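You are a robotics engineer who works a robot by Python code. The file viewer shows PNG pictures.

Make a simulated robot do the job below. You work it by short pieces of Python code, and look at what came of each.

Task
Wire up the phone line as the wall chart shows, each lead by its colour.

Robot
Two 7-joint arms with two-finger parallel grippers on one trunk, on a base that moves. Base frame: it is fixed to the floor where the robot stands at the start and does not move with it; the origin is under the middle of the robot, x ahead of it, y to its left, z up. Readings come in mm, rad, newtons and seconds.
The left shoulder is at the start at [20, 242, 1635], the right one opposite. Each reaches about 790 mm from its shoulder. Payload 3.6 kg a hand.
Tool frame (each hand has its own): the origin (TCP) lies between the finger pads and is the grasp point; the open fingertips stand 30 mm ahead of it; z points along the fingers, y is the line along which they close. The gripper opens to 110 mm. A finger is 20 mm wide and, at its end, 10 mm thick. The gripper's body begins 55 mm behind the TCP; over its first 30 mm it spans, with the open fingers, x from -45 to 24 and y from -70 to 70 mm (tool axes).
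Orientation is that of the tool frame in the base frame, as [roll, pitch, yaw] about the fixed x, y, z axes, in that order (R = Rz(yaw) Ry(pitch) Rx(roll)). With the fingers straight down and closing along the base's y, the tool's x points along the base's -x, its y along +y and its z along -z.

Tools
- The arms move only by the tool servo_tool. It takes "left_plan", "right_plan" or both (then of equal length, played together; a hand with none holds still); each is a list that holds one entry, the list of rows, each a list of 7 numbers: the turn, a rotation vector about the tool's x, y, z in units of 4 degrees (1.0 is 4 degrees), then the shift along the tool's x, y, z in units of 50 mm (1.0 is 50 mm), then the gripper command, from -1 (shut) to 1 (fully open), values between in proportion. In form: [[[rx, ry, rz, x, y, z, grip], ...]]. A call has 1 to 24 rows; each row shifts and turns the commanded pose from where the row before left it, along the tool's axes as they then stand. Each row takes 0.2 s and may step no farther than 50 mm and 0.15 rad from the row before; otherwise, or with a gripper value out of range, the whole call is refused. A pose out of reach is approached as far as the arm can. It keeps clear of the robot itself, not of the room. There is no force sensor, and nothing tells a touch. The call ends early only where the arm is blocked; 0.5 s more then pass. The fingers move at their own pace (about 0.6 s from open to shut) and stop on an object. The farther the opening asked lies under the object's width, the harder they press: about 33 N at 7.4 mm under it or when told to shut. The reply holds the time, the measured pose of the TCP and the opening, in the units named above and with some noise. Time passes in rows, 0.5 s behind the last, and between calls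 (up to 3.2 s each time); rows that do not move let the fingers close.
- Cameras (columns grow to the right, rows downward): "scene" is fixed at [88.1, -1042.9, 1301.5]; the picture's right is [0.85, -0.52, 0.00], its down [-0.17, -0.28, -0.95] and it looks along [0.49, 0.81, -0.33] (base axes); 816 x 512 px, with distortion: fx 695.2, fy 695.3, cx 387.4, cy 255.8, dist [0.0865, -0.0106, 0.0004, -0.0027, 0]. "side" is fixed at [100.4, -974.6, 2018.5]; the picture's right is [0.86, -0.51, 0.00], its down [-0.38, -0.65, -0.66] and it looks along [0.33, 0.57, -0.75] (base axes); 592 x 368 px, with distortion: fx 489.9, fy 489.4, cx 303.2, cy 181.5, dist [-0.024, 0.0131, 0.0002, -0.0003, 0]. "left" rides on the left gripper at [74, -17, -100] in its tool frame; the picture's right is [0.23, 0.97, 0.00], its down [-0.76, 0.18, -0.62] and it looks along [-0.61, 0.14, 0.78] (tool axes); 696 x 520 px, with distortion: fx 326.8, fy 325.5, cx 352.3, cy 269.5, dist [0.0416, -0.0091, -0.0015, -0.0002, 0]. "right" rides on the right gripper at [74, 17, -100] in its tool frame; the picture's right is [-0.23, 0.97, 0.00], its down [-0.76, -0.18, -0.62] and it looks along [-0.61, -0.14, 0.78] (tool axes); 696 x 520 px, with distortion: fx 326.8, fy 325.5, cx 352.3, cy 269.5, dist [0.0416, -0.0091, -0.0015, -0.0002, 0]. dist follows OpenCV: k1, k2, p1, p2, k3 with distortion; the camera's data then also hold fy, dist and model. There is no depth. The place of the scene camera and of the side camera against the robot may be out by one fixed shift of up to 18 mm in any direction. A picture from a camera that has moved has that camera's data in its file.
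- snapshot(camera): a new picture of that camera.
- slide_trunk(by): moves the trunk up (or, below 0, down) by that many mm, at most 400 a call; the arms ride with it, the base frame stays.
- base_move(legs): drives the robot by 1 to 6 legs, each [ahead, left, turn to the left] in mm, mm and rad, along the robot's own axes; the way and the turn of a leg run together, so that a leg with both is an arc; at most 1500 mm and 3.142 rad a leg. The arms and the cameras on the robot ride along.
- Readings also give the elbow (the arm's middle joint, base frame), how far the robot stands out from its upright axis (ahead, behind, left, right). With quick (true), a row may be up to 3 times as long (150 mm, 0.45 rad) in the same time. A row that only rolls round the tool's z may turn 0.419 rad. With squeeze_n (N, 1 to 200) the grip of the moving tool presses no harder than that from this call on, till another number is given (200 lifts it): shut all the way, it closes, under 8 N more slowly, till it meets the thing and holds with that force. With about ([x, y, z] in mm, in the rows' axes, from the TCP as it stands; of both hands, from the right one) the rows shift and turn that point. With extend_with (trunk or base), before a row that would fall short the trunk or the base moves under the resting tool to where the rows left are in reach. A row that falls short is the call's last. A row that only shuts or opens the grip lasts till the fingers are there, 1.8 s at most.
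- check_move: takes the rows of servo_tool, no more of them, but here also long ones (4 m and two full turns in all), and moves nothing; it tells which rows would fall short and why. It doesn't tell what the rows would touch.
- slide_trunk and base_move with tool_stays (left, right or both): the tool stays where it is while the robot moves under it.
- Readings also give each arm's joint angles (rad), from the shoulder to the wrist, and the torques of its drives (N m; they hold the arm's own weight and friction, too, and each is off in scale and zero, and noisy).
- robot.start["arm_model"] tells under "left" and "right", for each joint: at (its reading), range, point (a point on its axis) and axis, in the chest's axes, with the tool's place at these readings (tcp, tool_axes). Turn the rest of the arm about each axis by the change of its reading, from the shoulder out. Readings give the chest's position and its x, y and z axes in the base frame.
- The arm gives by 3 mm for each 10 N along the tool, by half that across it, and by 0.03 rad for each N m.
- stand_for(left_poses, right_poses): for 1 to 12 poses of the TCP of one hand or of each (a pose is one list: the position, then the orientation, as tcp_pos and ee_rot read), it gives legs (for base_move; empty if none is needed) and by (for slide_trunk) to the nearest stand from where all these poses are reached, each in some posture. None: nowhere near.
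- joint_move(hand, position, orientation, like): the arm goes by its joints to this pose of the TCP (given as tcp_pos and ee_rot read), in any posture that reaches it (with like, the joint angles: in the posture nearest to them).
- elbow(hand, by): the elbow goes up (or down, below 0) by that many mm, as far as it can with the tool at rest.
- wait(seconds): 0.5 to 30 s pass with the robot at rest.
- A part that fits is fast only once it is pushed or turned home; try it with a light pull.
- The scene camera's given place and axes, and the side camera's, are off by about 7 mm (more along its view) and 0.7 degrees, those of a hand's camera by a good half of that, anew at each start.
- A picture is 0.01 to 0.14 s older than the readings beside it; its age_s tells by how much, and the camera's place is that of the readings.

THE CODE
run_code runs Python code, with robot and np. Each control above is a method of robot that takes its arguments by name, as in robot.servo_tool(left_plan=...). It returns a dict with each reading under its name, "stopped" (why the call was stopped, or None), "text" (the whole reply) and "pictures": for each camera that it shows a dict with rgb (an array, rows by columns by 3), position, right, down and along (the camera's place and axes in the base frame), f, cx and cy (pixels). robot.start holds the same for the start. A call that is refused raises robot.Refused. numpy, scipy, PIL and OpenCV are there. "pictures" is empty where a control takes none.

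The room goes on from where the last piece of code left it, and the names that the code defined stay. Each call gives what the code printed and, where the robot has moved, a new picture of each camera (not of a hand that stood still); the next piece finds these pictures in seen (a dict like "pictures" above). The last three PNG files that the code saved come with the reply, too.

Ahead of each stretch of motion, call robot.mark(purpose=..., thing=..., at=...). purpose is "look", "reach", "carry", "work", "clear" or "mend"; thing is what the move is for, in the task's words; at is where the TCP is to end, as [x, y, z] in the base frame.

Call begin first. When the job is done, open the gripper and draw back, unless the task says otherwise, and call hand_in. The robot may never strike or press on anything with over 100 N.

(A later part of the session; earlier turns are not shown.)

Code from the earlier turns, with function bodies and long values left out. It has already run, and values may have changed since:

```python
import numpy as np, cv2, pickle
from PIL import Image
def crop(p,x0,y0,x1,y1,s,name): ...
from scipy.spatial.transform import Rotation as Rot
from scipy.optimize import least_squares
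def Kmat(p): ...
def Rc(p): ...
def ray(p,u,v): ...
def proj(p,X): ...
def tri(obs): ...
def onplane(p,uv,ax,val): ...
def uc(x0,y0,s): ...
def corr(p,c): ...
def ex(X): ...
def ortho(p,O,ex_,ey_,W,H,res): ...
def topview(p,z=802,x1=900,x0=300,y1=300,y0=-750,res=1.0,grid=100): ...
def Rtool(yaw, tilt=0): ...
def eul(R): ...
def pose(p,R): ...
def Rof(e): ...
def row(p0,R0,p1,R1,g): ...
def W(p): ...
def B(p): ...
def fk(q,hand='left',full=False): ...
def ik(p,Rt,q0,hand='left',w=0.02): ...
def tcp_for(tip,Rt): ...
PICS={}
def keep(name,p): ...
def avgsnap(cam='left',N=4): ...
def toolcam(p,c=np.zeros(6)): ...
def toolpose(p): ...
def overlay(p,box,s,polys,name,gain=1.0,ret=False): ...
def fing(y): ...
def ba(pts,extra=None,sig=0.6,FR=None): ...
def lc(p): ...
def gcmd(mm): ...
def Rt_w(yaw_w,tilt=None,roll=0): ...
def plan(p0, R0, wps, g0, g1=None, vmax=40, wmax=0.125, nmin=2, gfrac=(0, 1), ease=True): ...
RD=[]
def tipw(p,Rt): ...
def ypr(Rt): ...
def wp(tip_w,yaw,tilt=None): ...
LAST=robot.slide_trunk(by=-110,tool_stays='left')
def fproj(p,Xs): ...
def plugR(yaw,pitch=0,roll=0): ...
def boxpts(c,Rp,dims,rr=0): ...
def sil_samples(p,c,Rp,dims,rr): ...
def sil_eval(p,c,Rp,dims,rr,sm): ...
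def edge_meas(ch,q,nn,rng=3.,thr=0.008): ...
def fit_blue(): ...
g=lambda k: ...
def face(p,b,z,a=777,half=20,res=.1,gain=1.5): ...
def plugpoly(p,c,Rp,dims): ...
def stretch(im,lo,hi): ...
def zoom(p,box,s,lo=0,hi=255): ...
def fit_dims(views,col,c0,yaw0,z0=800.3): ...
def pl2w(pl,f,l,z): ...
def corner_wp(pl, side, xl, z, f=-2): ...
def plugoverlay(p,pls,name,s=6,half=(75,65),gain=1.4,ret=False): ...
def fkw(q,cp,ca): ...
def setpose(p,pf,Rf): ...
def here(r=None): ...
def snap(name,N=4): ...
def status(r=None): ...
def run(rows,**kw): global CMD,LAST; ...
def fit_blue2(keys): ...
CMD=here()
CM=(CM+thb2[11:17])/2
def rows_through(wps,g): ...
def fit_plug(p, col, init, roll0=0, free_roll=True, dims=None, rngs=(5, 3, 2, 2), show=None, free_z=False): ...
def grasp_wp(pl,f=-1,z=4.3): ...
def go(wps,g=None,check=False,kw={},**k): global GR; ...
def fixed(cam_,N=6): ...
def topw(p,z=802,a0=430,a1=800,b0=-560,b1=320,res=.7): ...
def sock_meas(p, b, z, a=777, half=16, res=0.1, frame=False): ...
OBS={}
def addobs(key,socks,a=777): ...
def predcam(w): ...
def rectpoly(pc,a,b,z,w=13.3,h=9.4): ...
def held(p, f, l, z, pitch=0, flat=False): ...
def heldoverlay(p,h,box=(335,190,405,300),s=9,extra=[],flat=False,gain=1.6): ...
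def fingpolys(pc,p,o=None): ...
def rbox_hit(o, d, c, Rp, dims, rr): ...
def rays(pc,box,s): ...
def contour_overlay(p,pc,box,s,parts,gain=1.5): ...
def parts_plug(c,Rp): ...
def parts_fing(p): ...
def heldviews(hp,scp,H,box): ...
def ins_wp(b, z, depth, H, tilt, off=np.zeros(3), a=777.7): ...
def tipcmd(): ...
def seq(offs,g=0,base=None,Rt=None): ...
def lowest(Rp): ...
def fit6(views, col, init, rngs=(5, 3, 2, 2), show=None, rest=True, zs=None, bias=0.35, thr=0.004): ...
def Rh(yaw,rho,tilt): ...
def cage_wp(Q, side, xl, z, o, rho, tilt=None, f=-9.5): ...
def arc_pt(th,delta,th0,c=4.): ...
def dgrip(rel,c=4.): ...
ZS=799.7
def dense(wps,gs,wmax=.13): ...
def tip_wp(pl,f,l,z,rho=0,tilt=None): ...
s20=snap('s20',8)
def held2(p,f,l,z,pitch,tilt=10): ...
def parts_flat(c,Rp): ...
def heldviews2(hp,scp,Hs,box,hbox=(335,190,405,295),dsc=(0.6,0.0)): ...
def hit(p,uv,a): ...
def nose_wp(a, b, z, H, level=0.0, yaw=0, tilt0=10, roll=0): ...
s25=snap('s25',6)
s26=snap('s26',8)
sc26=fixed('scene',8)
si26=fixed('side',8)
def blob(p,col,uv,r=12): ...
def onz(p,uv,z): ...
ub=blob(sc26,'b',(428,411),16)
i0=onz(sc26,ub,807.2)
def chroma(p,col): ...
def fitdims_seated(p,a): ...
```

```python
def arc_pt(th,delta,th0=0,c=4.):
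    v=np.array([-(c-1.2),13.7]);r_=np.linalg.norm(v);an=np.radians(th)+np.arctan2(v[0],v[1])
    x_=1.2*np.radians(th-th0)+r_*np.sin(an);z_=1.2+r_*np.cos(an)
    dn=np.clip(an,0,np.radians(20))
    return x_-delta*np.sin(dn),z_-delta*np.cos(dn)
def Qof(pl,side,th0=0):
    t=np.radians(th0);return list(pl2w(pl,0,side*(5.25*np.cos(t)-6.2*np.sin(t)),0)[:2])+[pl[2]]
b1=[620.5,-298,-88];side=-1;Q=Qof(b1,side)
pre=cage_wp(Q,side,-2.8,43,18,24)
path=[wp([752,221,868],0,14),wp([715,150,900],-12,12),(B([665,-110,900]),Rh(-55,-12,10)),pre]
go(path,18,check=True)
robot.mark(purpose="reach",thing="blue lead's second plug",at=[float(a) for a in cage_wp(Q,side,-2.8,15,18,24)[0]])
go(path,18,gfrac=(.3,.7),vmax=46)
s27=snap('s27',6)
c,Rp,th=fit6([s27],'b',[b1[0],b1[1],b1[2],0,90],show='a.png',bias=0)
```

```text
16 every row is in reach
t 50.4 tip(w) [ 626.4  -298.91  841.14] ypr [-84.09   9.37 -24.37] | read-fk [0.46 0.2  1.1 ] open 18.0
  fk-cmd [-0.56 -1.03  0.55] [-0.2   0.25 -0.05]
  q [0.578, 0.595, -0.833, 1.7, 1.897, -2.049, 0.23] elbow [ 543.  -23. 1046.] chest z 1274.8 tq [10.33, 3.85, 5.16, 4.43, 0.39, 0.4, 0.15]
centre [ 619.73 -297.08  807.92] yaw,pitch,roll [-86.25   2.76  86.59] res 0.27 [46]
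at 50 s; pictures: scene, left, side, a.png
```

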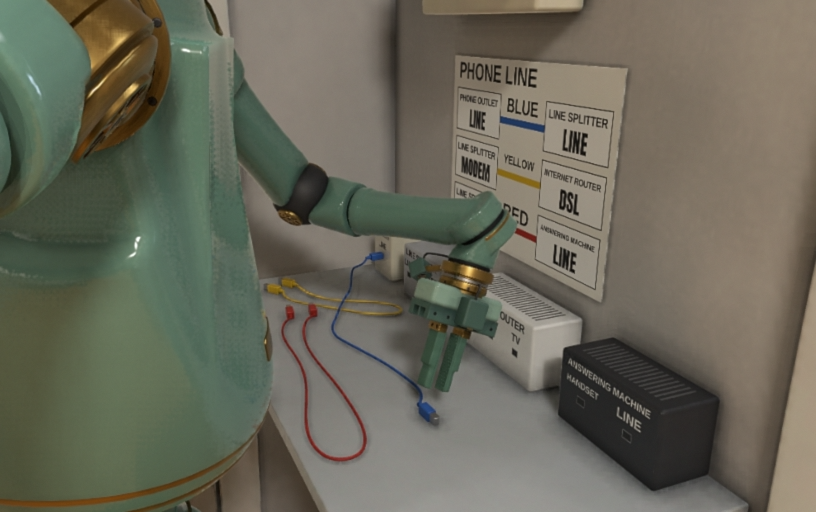

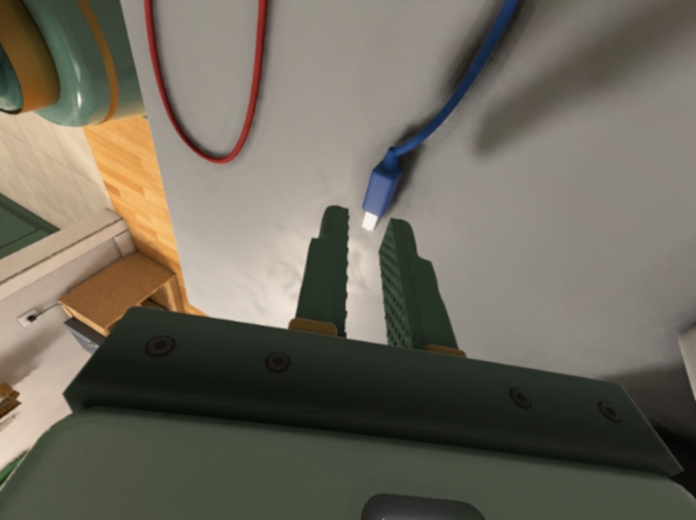

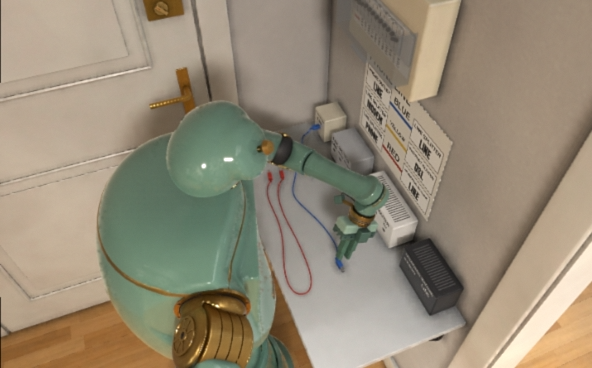

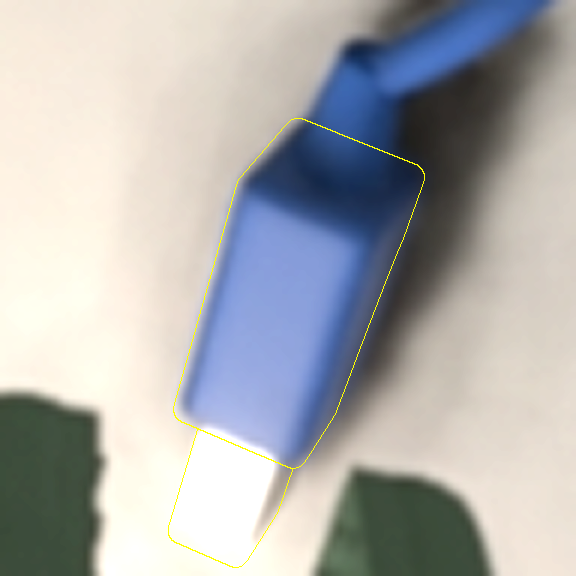

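```python
def roll_rows(pl,side,th0=0,rho=24,dz=0,zs=(30,21)):
    Q=Qof(pl,side,th0);x0,z0=arc_pt(th0,0,th0)
    ks=[(x0,z0+z-15,18,rho) for z in zs]+[(x0,z0+1.5,18,rho),(*arc_pt(th0,1.8,th0),18,rho)]
    for t,dl in[(8,2.6),(19,2.6),(30,2.4),(39,2.0),(47,1.7)]:
        if t>th0+2:ks.append((*arc_pt(t,dl,th0),18,rho if t<45 else rho-1))
    wps=[cage_wp(Q,side,k[0],k[1]+dz,k[2],k[3]) for k in ks]
    return rows_through(wps+wps[-1:],[18]*len(wps)+[0])
b1=[619.7,-297.6,-86.3]
robot.mark(purpose="work",thing="blue lead's second plug: roll it flat",at=[float(a) for a in cage_wp(Qof(b1,side),side,15,2,15,0)[0]])
run(roll_rows(b1,side),squeeze_n=4);GR=0;status()
s28=snap('s28',6)
Image.fromarray(np.hstack([zoom(s28,(320,170,420,290),6,10,200),zoom(fixed('scene'),(395,375,455,435),12,20,190)])).save('b.png')
```

```text
t 53.5 tip(w) [ 615.57 -299.68  810.71] ypr [-82.43   9.38 -23.49] | read-fk [ 0.55  0.7  -1.26] open 16.1
  fk-cmd [ 0.67 -1.67  1.97] [-0.08  0.18 -0.17]
  q [0.489, 0.565, -0.799, 1.681, 1.77, -1.984, 0.178] elbow [ 522.  -26. 1027.] chest z 1274.5 tq [9.82, 3.08, 4.51, 4.3, 0.24, 0.34, 0.12]
at 54 s; pictures: scene, left, side, b.png
```

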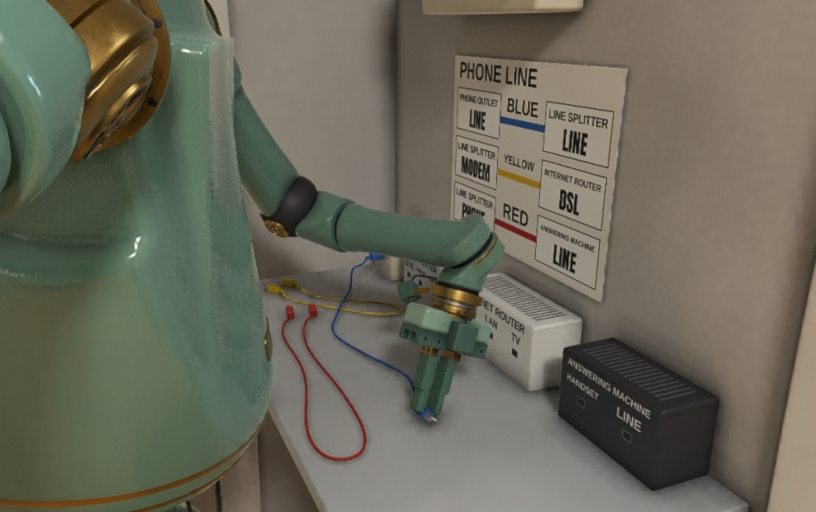

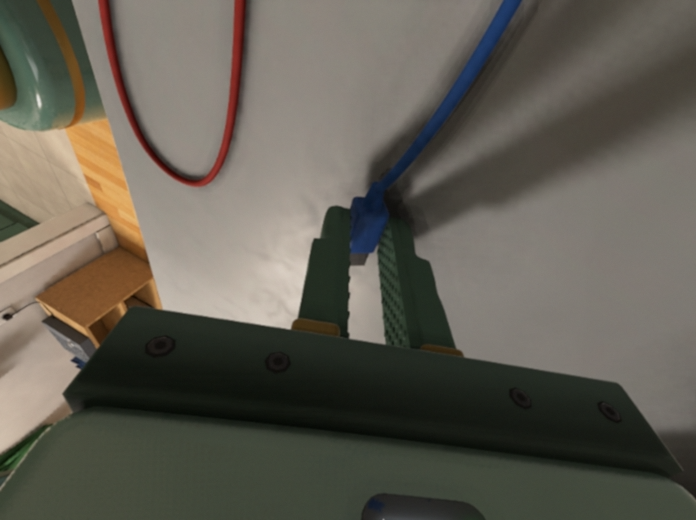

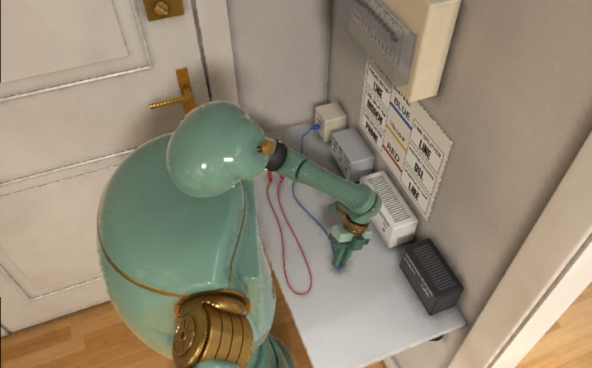

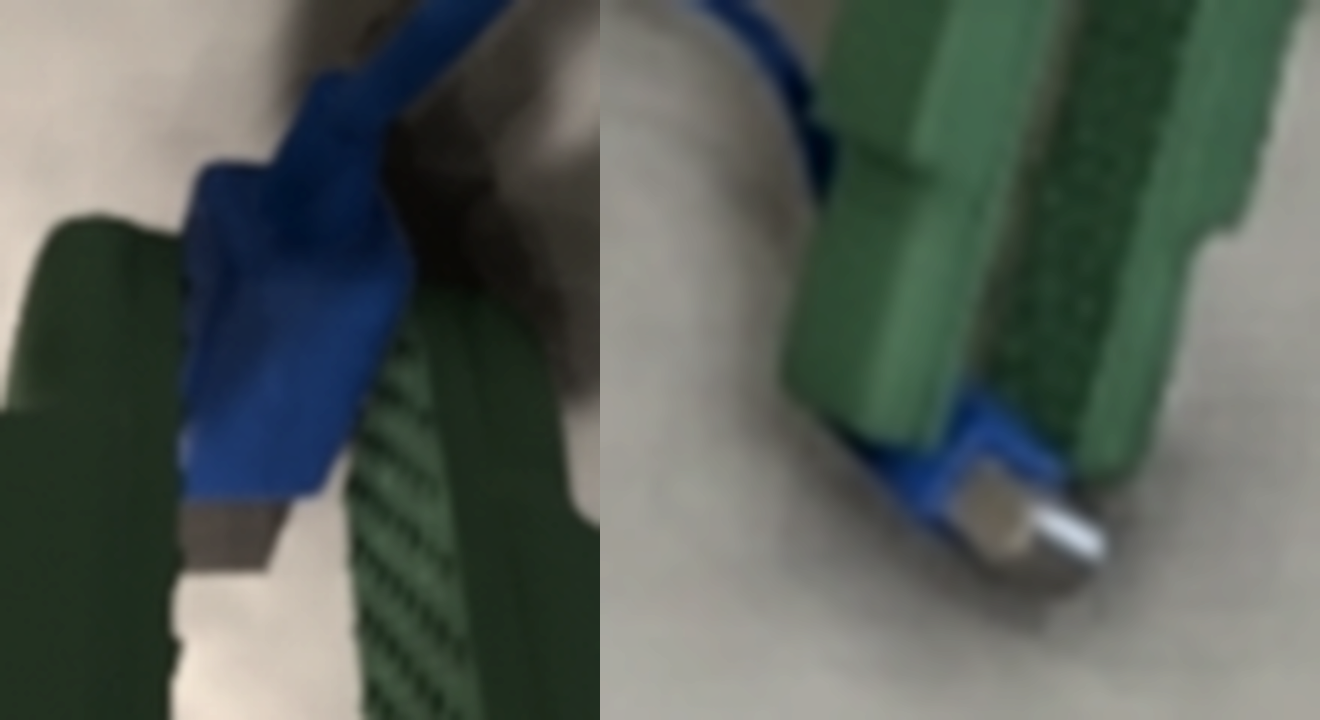

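```python
def finish_rows(yaw,side,df=0,zend=2.2):
    t=tipcmd();pl=[t[0],t[1],yaw]
    return rows_through([tip_wp(pl,df*k,side*l,z,side*r) for k,l,z,r in[(.3,1,7.3,16),(.6,2.2,5.4,9),(1,3.3,3.8,3),(1,4,2.7,0),(1,4,zend,0)]],0)
run(finish_rows(b1[2],side,-1));status()
s29=snap('s29',6)
run(rows_through([CMD],0),squeeze_n=200);status()
s30=snap('s30',6)
Image.fromarray(np.hstack([zoom(s29,(335,185,405,305),6,10,200),zoom(s30,(335,185,405,305),6,10,200),zoom(s20,(335,185,405,305),6,10,150),zoom(fixed('scene'),(390,375,450,435),12,20,190)])).save('b.png')
```

```text
t 54.9 tip(w) [ 612.15 -298.44  805.24] ypr [-86.22  10.64   0.22] | read-fk [-0.23  0.29 -0.23] open 14.7
  fk-cmd [ 1.31 -1.17  3.34] [0.08 0.64 0.22]
  q [0.304, 0.62, -0.815, 2.002, 1.206, -1.799, 0.222] elbow [ 480.    1. 1016.] chest z 1274.5 tq [6.09, 2.89, 2.52, 3.64, 0.38, 0.13, 0.18]
t 55.5 tip(w) [ 611.85 -298.39  804.6 ] ypr [-86.09  10.57  -0.03] | read-fk [-0.05  0.27  0.31] open 13.8
  fk-cmd [ 1.01 -1.12  2.7 ] [ 0.21  0.57 -0.03]
  q [0.305, 0.618, -0.815, 1.998, 1.21, -1.801, 0.223] elbow [ 480.    1. 1016.] chest z 1274.5 tq [5.46, 3.18, 2.64, 3.88, 0.36, 0.18, 0.17]
at 56 s; pictures: scene, left, side, b.png
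```

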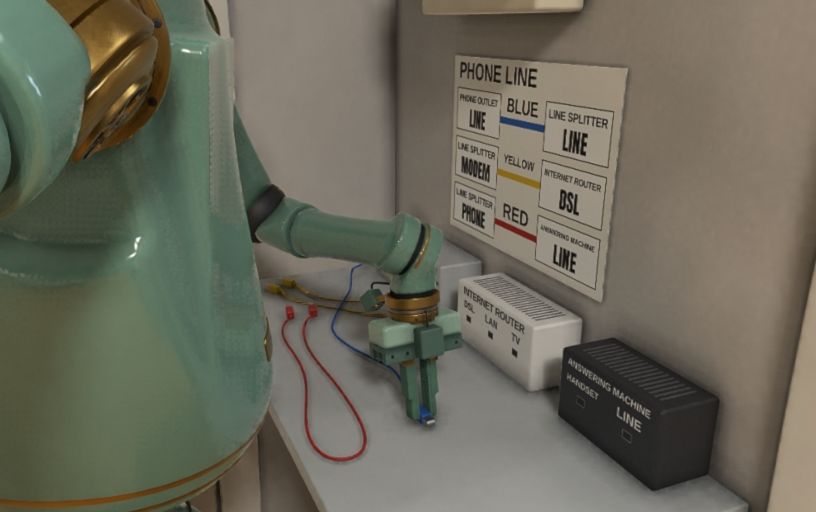

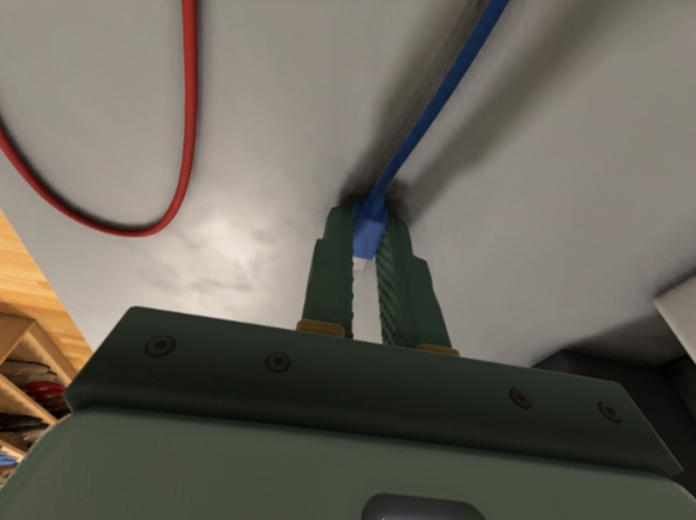

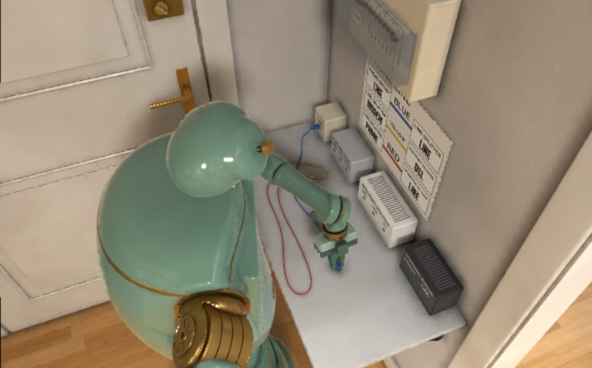

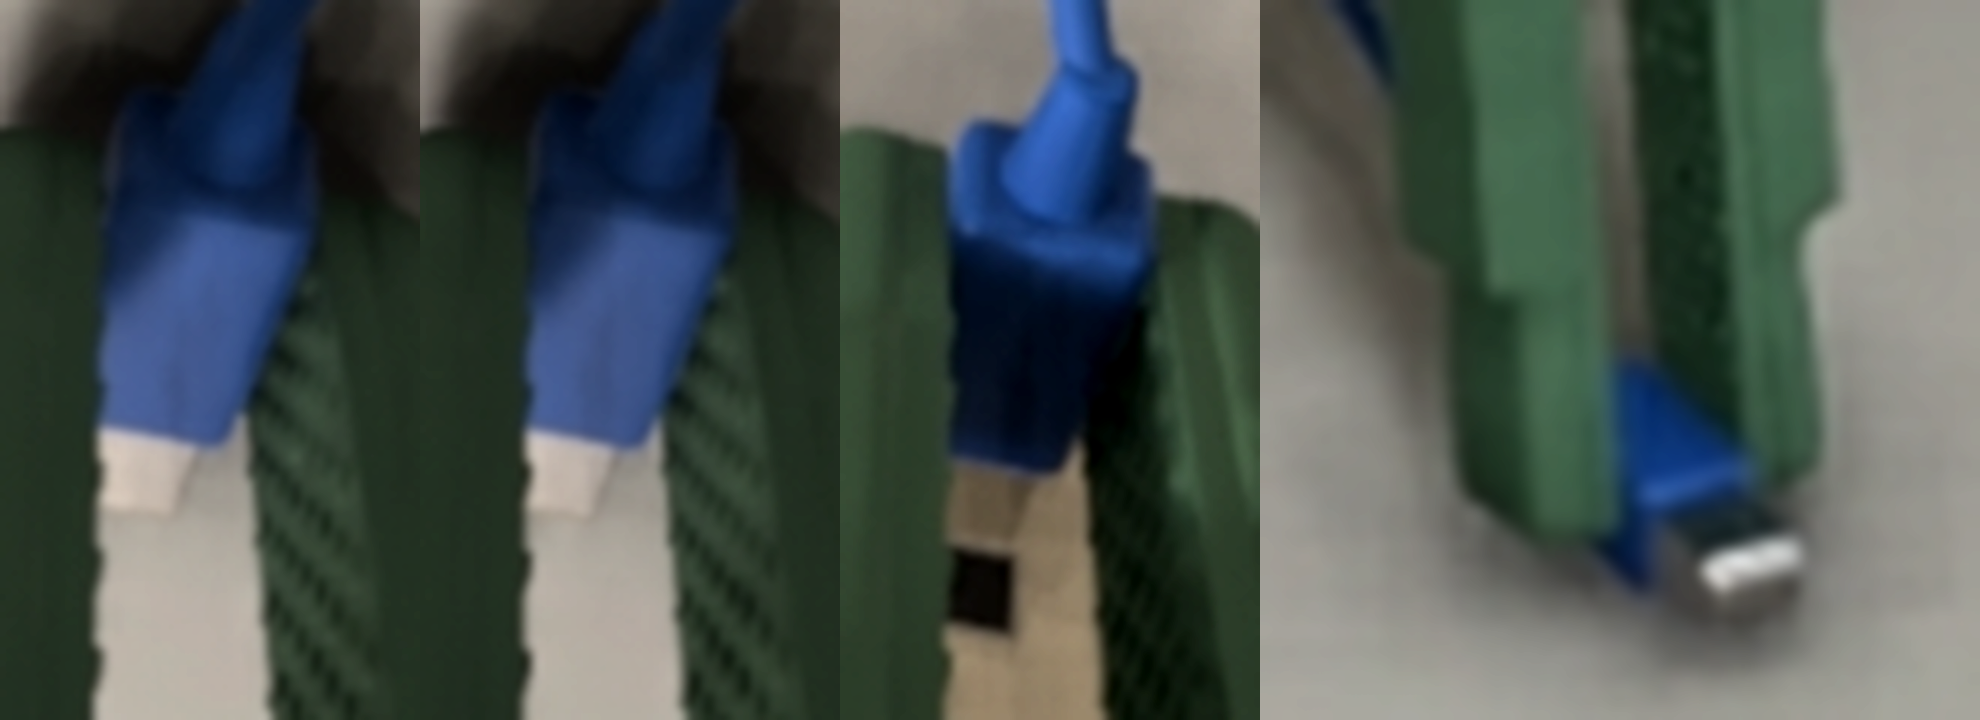

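```python
BDF=[24.8,14.8,12.9];NDF=[12.6,11.4,8.2]
ZH=844.7;AF=775.8
H=(-1.6,0,ZS+6.45-804.6,0);T0=10.57
robot.mark(purpose="carry",thing="blue lead's second plug to the line splitter LINE",at=[float(a) for a in nose_wp(AF+12,95,ZH,H,tilt0=T0)[0]])
path=[wp([615,-292,828],-84),wp([660,-200,868],-50),wp([705,-70,872],-12),wp([725,40,858],0),nose_wp(AF-12,92.5,ZH,H,tilt0=T0)]
go(path,check=True);go(path)
s31=snap('s31',8);sc31=fixed('scene',8)
Image.fromarray(np.hstack([zoom(s31,(335,195,405,315),7,10,150),zoom(sc31,(365,255,425,311),15,20,170)])).save('a.png')
addobs('s31',['spP','spM'],776)
```

```text
16 every row is in reach
t 59.2 tip(w) [737.87  91.39 841.21] ypr [ 0.25 10.47 -0.55] | read-fk [1.76 1.15 1.49] open 13.8
  fk-cmd [-2.53 -1.11 -1.94] [ 0.25 -0.1  -0.55]
  q [-0.22, 1.176, 0.007, 1.593, 1.489, -1.306, 0.667] elbow [ 432.  147. 1148.] chest z 1273.9 tq [5.75, 14.7, 6.24, 2.08, -0.04, 0.12, 0.18]
s31 spP [261.73 265.86] (45.45, 841.95, 0.991)
s31 spM [164.56 247.61] (-2.25, 842.05, 0.994)
at 59 s; pictures: scene, left, side, a.png
```

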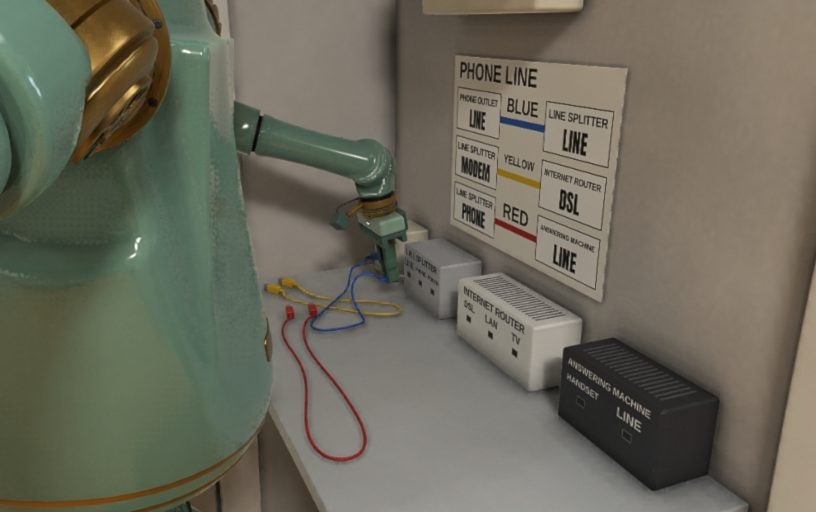

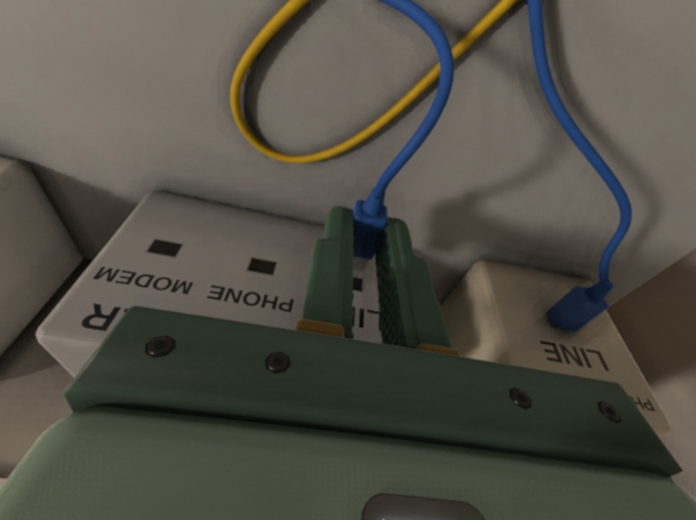

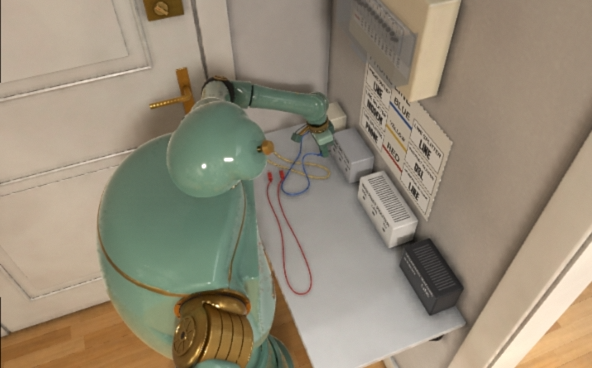

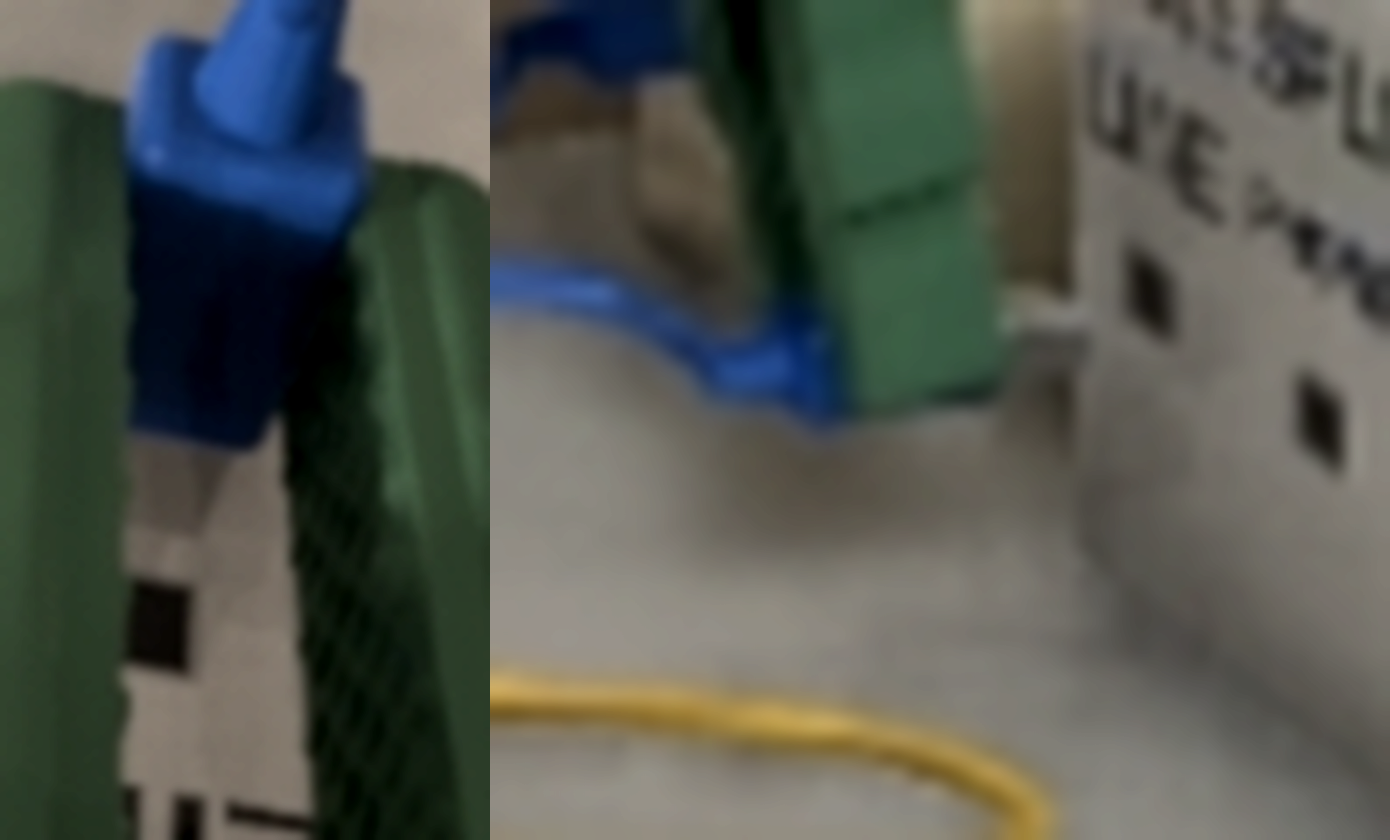

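```python
def gap_edge(p,b,z=844,a=776,frame=False):
    # middle of the socket's left (+b) edge as seen between the fingers -> pixel
    pc=lc(p);res=.05;half=12;N=int(2*half/res);be=b+6.65
    im=ortho(pc,B([a,be+half,z+half]),B([0,-1,0]),[0,0,-1],N,N,res).astype('f4').mean(2)
    T=np.zeros((270,110),'f4')
    if frame:T[17:253,25:]=1;T[51:219,59:]=-.3
    else:T[41:229,55:]=-1
    T=cv2.GaussianBlur(T,(0,0),10)
    m=cv2.matchTemplate(im,T,cv2.TM_CCOEFF_NORMED);cu=N//2-55;cv_=N//2-135;m=m[cv_-90:cv_+90,cu-80:cu+80]
    _,sc_,_,(u,v)=cv2.minMaxLoc(m);u+=cu-80;v+=cv_-90
    bb=be+half-(u+54.5)*res;zz=z+half-(v+134.5)*res
    return proj(pc,B([a,bb,zz])),(round(bb-6.65,2),round(zz,2),round(sc_,3))
EOB={}
for k,s_,b_ in[('s12','out',221.5),('s20','out',221.5),('s31','spL',94.5)]:
    uv,info=gap_edge(PICS[k],b_);print(k,uv,info);EOB[(k,s_)]=uv
READ={}
def note_read(k):
    p=PICS[k];j=int(np.argmin([np.linalg.norm(r[2]-p['tp'])+np.linalg.norm(r[3]-p['tR']) for r in RD]))
    READ[k]=np.array(RD[j][0]) if np.linalg.norm(RD[j][2]-p['tp'])<1e-6 else p['tp']
SB={'out':221.5,'spL':94.8,'spP':46.7,'spM':-1.4,'DSL':-128,'LAN':-192,'TV':-256,'HS':-403,'AL':-483}
def sock_ba(verbose=(),skip=('s1','s2','s3','s4','s5')):
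    ob=[(k,s_,uv,0) for (k,s_),uv in OBS.items() if k not in skip]+[(k,s_,uv,6.65) for (k,s_),uv in EOB.items()]
    ks=sorted({o[0] for o in ob});ss=sorted({o[1] for o in ob})
    for k in ks:note_read(k)
    x0=np.r_[776,844,[SB[s_] for s_ in ss],np.zeros(6*len(ks)),np.zeros(3),0]
    ns=len(ss)
    def handpose(x_,k):
        i=2+ns+6*ks.index(k);p=PICS[k];return .6*p['tp']+.4*READ[k]+x_[i:i+3],p['tR']@Rot.from_rotvec(np.radians(x_[i+3:i+6])).as_matrix()
    def f(x_):
        r=[];cm=CM.copy();cm[3:]+=x_[-4:-1];cams={}
        for k in ks:
            i=2+ns+6*ks.index(k);r+=list(x_[i:i+3]/.6)+list(x_[i+3:i+6]/.08)
            q={a:PICS[k][a] for a in('f','fy','cx','cy','dist')};cams[k]=corr(setpose(q,*handpose(x_,k)),cm)
        r+=list(x_[-4:-1]/[.1,.1,.3])+[x_[-1]/.004]
        for k,s_,uv,e in ob:
            b_=x_[2+ss.index(s_)];r+=list((fproj(cams[k],B([x_[0]+x_[-1]*(b_-150),b_+e,x_[1]]))[0][0]-uv)/.2)
        return np.array(r)
    s=least_squares(f,x0,loss='soft_l1');x_=s.x
    print('face a',x_[0].round(2),'z',x_[1].round(2),'slope',x_[-1].round(4),dict(zip(ss,x_[2:2+ns].round(2).tolist())),'dcam',x_[-4:-1],'rms',np.sqrt(np.mean(s.fun[-2*len(ob):]**2)).round(2))
    out={}
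    for k in ks:
        hp=handpose(x_,k);out[k]=hp
        if k in verbose:print(k,'tip',tipw(*hp),'ypr',ypr(hp[1]),'vs fk',tipw(*hp)-tipw(PICS[k]['tp'],PICS[k]['tR']))
    return {s_:np.array([x_[0]+x_[-1]*(b_-150),b_,x_[1]]) for s_,b_ in zip(ss,x_[2:2+ns])},out
SOCK,HP=sock_ba(('s12','s20','s21','s22','s23','s24','s26','s31'))
print(tipcmd())
```

```text
s12 [364.9  288.07] (221.43, 843.62, 0.99)
s20 [363.49 283.79] (221.53, 844.48, 0.984)
s31 [361.9  284.53] (93.17, 841.73, 0.983)
face a 777.89 z 842.26 slope 0.0006 {'DSL': -128.15, 'LAN': -192.46, 'out': 221.99, 'spL': 94.32, 'spM': -1.78, 'spP': 46.25} dcam [ 0.   -0.03 -0.03] rms 0.26
s12 tip [730.56 216.28 839.35] ypr [ 0.14 19.77 -0.04] vs fk [ 0.12  0.21 -0.27]
s20 tip [740.88 219.84 841.69] ypr [-0.08 10.1  -0.04] vs fk [-0.21  0.04 -0.41]
s21 tip [753.56 221.53 838.81] ypr [ 0.37 15.73 -0.37] vs fk [-0.03 -0.02 -1.32]
s22 tip [757.18 221.51 838.99] ypr [ 0.34 15.55 -0.29] vs fk [0.32 0.17 0.21]
s23 tip [763.63 221.4  839.34] ypr [ 0.31 15.18 -0.04] vs fk [ 0.05 -0.01 -1.09]
s24 tip [763.18 221.9  839.99] ypr [ 0.25 14.79 -0.03] vs fk [ 0.53 -1.71  0.13]
s26 tip [762.1  221.25 837.42] ypr [ 0.31 15.88 -0.39] vs fk [ 0.37 -0.12  0.47]
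s31 tip [738.87  92.45 842.26] ypr [ 0.2  10.48 -0.48] vs fk [0.99 1.06 1.06]
[740.4   92.5  843.15]
at 59 s; pictures: none, as the robot has not moved
```

```python
robot.mark(purpose="work",thing="blue plug into the line splitter LINE",at=[float(a) for a in nose_wp(AF+12,94,ZH,H,tilt0=T0)[0]])
run(seq([(6,1.3,.1),(11,1.4,.1),(14,1.4,.1),(17,1.4,.1),(20,1.4,.1)]));status()
s32=snap('s32',6)
Image.fromarray(np.hstack([zoom(s31,(335,195,405,315),7,10,150),zoom(s32,(335,195,405,315),7,10,150)])).save('a.png')
```

```text
t 60.4 tip(w) [759.03  93.71 844.8 ] ypr [ 0.13 10.44 -0.32] | read-fk [-0.83  1.74 -2.3 ] open 13.8
  fk-cmd [-1.37 -0.19  1.55] [ 0.13 -0.13 -0.32]
  q [-0.066, 1.145, -0.075, 1.51, 1.497, -1.363, 0.637] elbow [ 443.  136. 1142.] chest z 1275.5 tq [7.46, 13.69, 6.54, 2.27, -0.02, 0.99, 0.16]
at 60 s; pictures: scene, left, side, a.png
```

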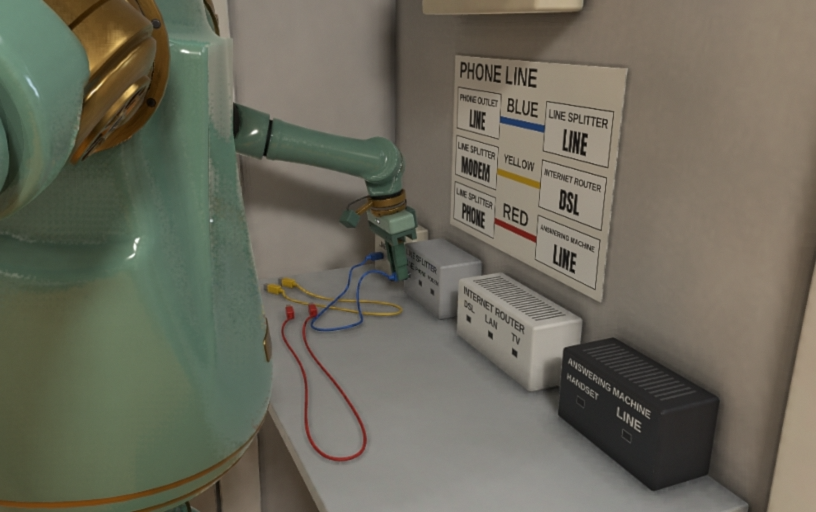

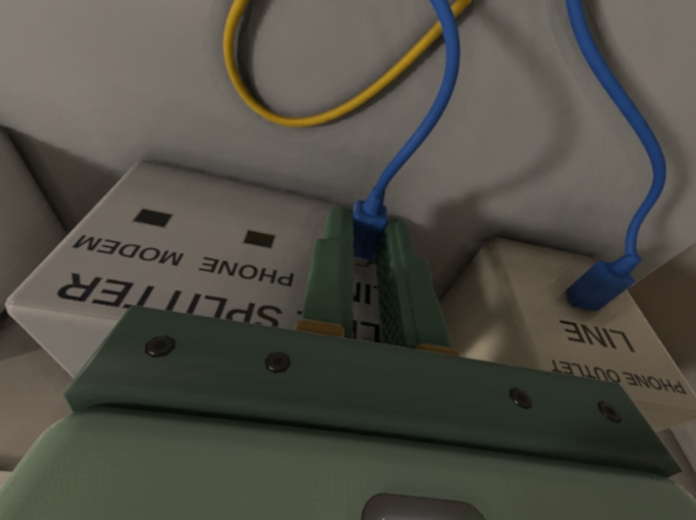

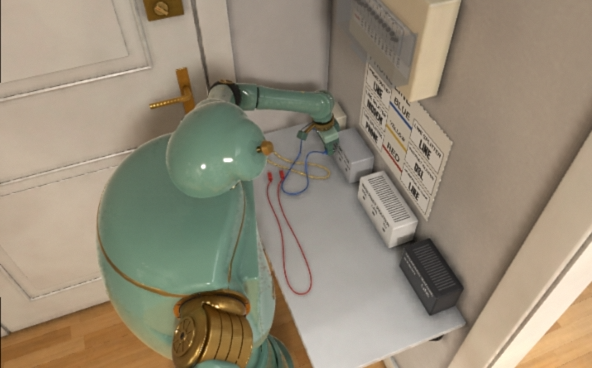

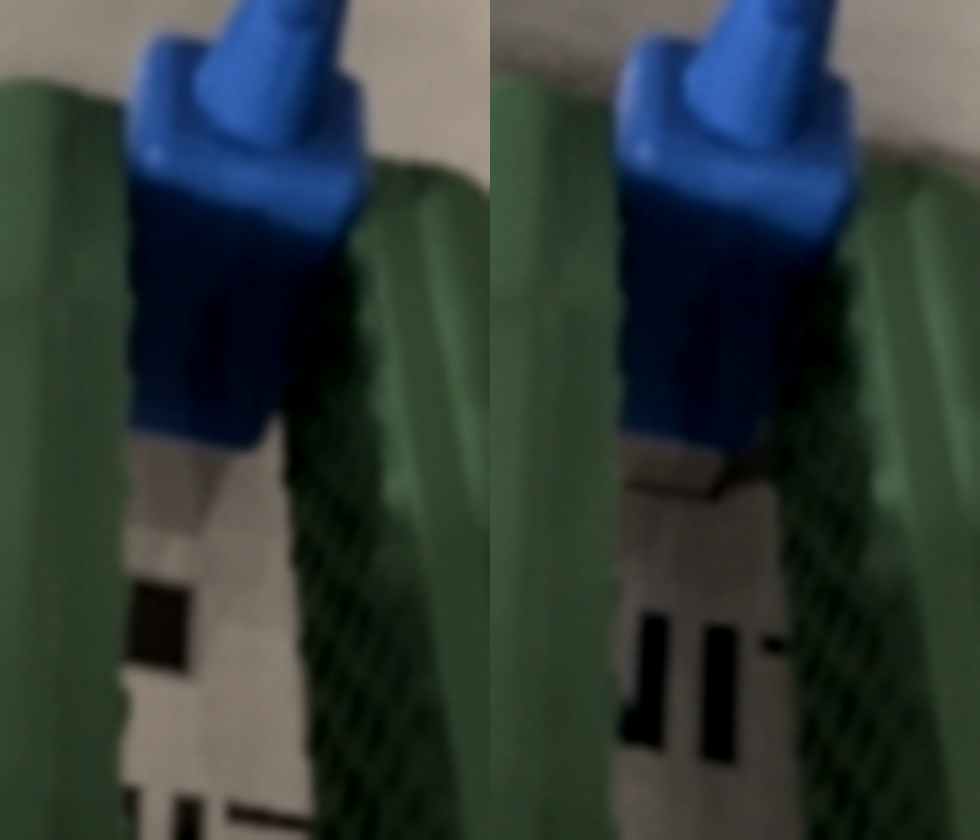

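```python
run(seq([(3,0,0),(6,0,0),(9,0,0),(11.5,0,0)]));status()
s33=snap('s33',6);addobs('s33',['spP','spM'],777)
a_home=.5*(tipw(*here())[0]+W(np.array(LAST['left_tcp_pos'])+30*CMD[1][:,2])[0]);print('home',a_home)
run(seq([(-5,0,0),(a_home-1.5-tipcmd()[0],0,0),(a_home-3.2-tipcmd()[0],0,0)]));status()
s34=snap('s34',6);addobs('s34',['spP','spM'],777)
Image.fromarray(np.hstack([zoom(s33,(335,195,405,315),7,10,150),zoom(s34,(335,195,405,315),7,10,150)])).save('a.png')
addobs('s32',['spP','spM'],777)
SOCK,HP=sock_ba(('s31','s32','s33','s34'))
```

```text
t 61.3 tip(w) [763.95  95.28 844.57] ypr [ 0.09  9.77 -0.27] | read-fk [-0.17 -0.08 -0.94] open 13.8
  fk-cmd [-7.95  1.38  1.32] [ 0.09 -0.8  -0.27]
  q [0.003, 1.127, -0.112, 1.47, 1.504, -1.401, 0.628] elbow [ 451.  129. 1137.] chest z 1275.5 tq [11.51, 14.77, 8.85, 2.8, -0.51, 2.71, 0.12]
s33 spP [259.12 229.67] (47.35, 844.25, 0.992)
s33 spM [149.58 207.42] (-0.25, 844.25, 0.994)
home 764.0686695231166
t 62.1 tip(w) [763.68  95.7  844.09] ypr [ 0.19 10.84 -0.09] | read-fk [-0.33 -1.26 -0.95] open 13.8
  fk-cmd [2.81 1.8  0.84] [ 0.19  0.27 -0.09]
  q [-0.056, 1.143, -0.08, 1.504, 1.487, -1.358, 0.637] elbow [ 446.  133. 1137.] chest z 1275.2 tq [3.71, 12.81, 4.62, 2.63, 0.76, -0.22, 0.05]
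s34 spP [259.22 229.9 ] (47.85, 843.85, 0.993)
s34 spM [149.43 207.5 ] (0.15, 843.75, 0.994)
s32 spP [259.23 238.61] (46.15, 845.65, 0.988)
s32 spM [152.95 217.41] (-1.05, 845.65, 0.991)
face a 777.82 z 842.52 slope -0.0009 {'DSL': -127.94, 'LAN': -192.34, 'out': 222.07, 'spL': 94.58, 'spM': -1.5, 'spP': 46.56} dcam [-0.01 -0.01 -0.07] rms 0.24
s31 tip [738.92  92.66 842.45] ypr [ 0.2  10.48 -0.49] vs fk [1.05 1.27 1.24]
s32 tip [757.91  94.55 843.55] ypr [ 0.11 10.43 -0.31] vs fk [-1.12  0.84 -1.25]
s33 tip [763.72  94.78 843.91] ypr [ 0.08  9.76 -0.26] vs fk [-0.23 -0.49 -0.66]
s34 tip [763.6   94.66 843.64] ypr [ 0.2  10.84 -0.1 ] vs fk [-0.08 -1.04 -0.45]
at 62 s; pictures: scene, left, side, a.png
```

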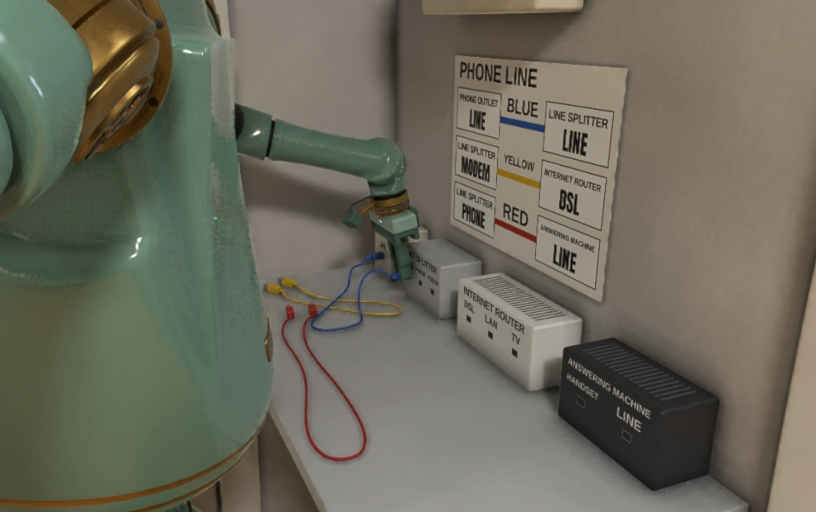

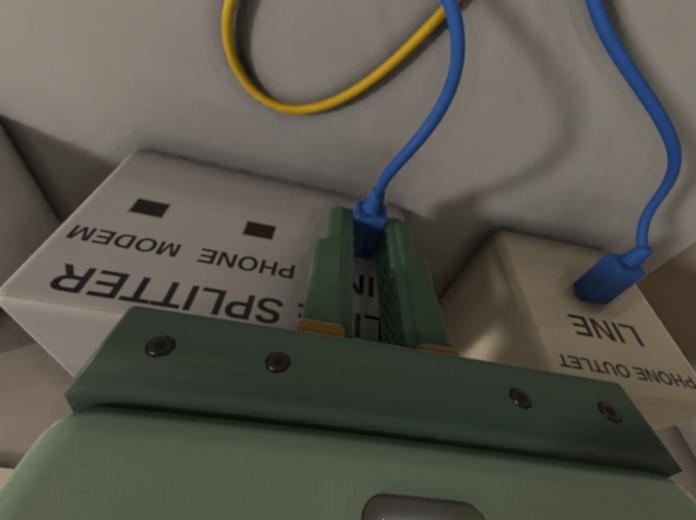

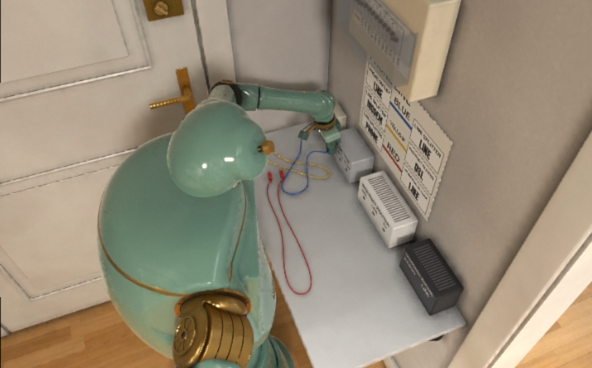

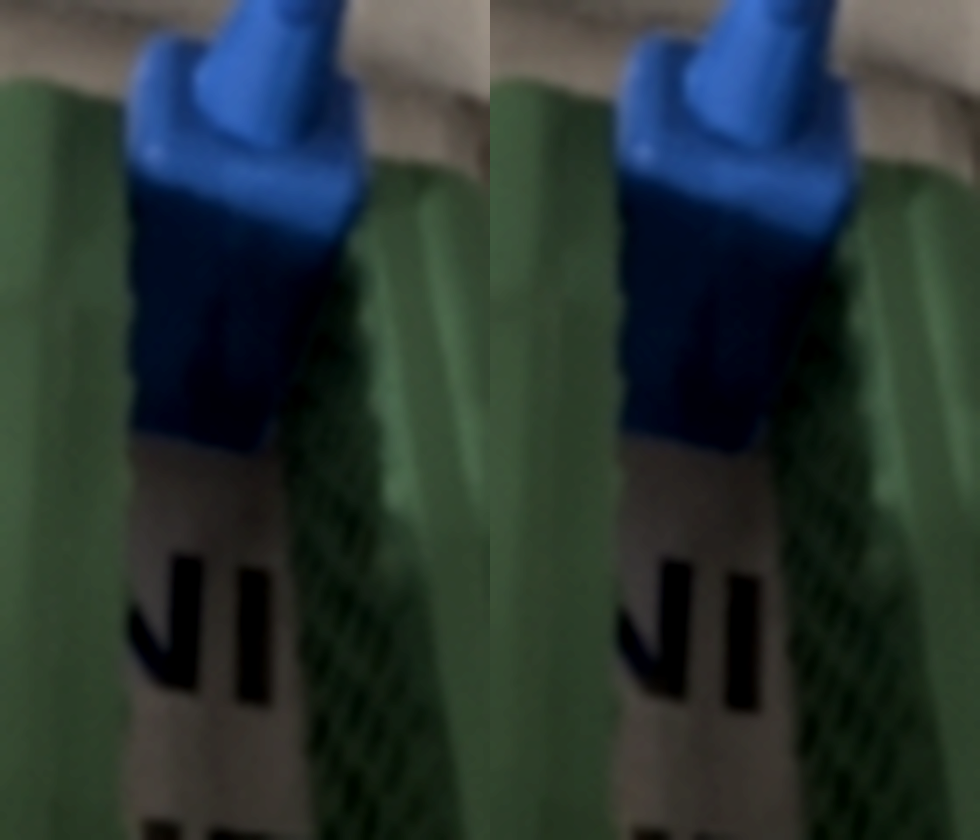

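```python
ZH=844.8
sc35=fixed('scene',8);si35=fixed('side',8)
Image.fromarray(np.vstack([topw(sc35,b0=-100,res=.4,a0=480),topw(si35,b0=-100,res=.4,a0=480)])).save('a.png')
y2=[585,237.5,121];side=-1;Q=Qof(y2,side)
pre=cage_wp(Q,side,-2.8,43,18,24)
t=tipcmd()
rel=[(B(t+[2.8,.8,.4])-30*CMD[1][:,2],CMD[1])]
path=[wp([752,96,878],0,10),(B([680,160,895]),Rh(45,-8,10)),(B([612,215,890]),Rh(100,-20,10)),pre]
go(path,18,check=True)
```

```text
20 every row is in reach
at 62 s; pictures: scene, side, a.png
```

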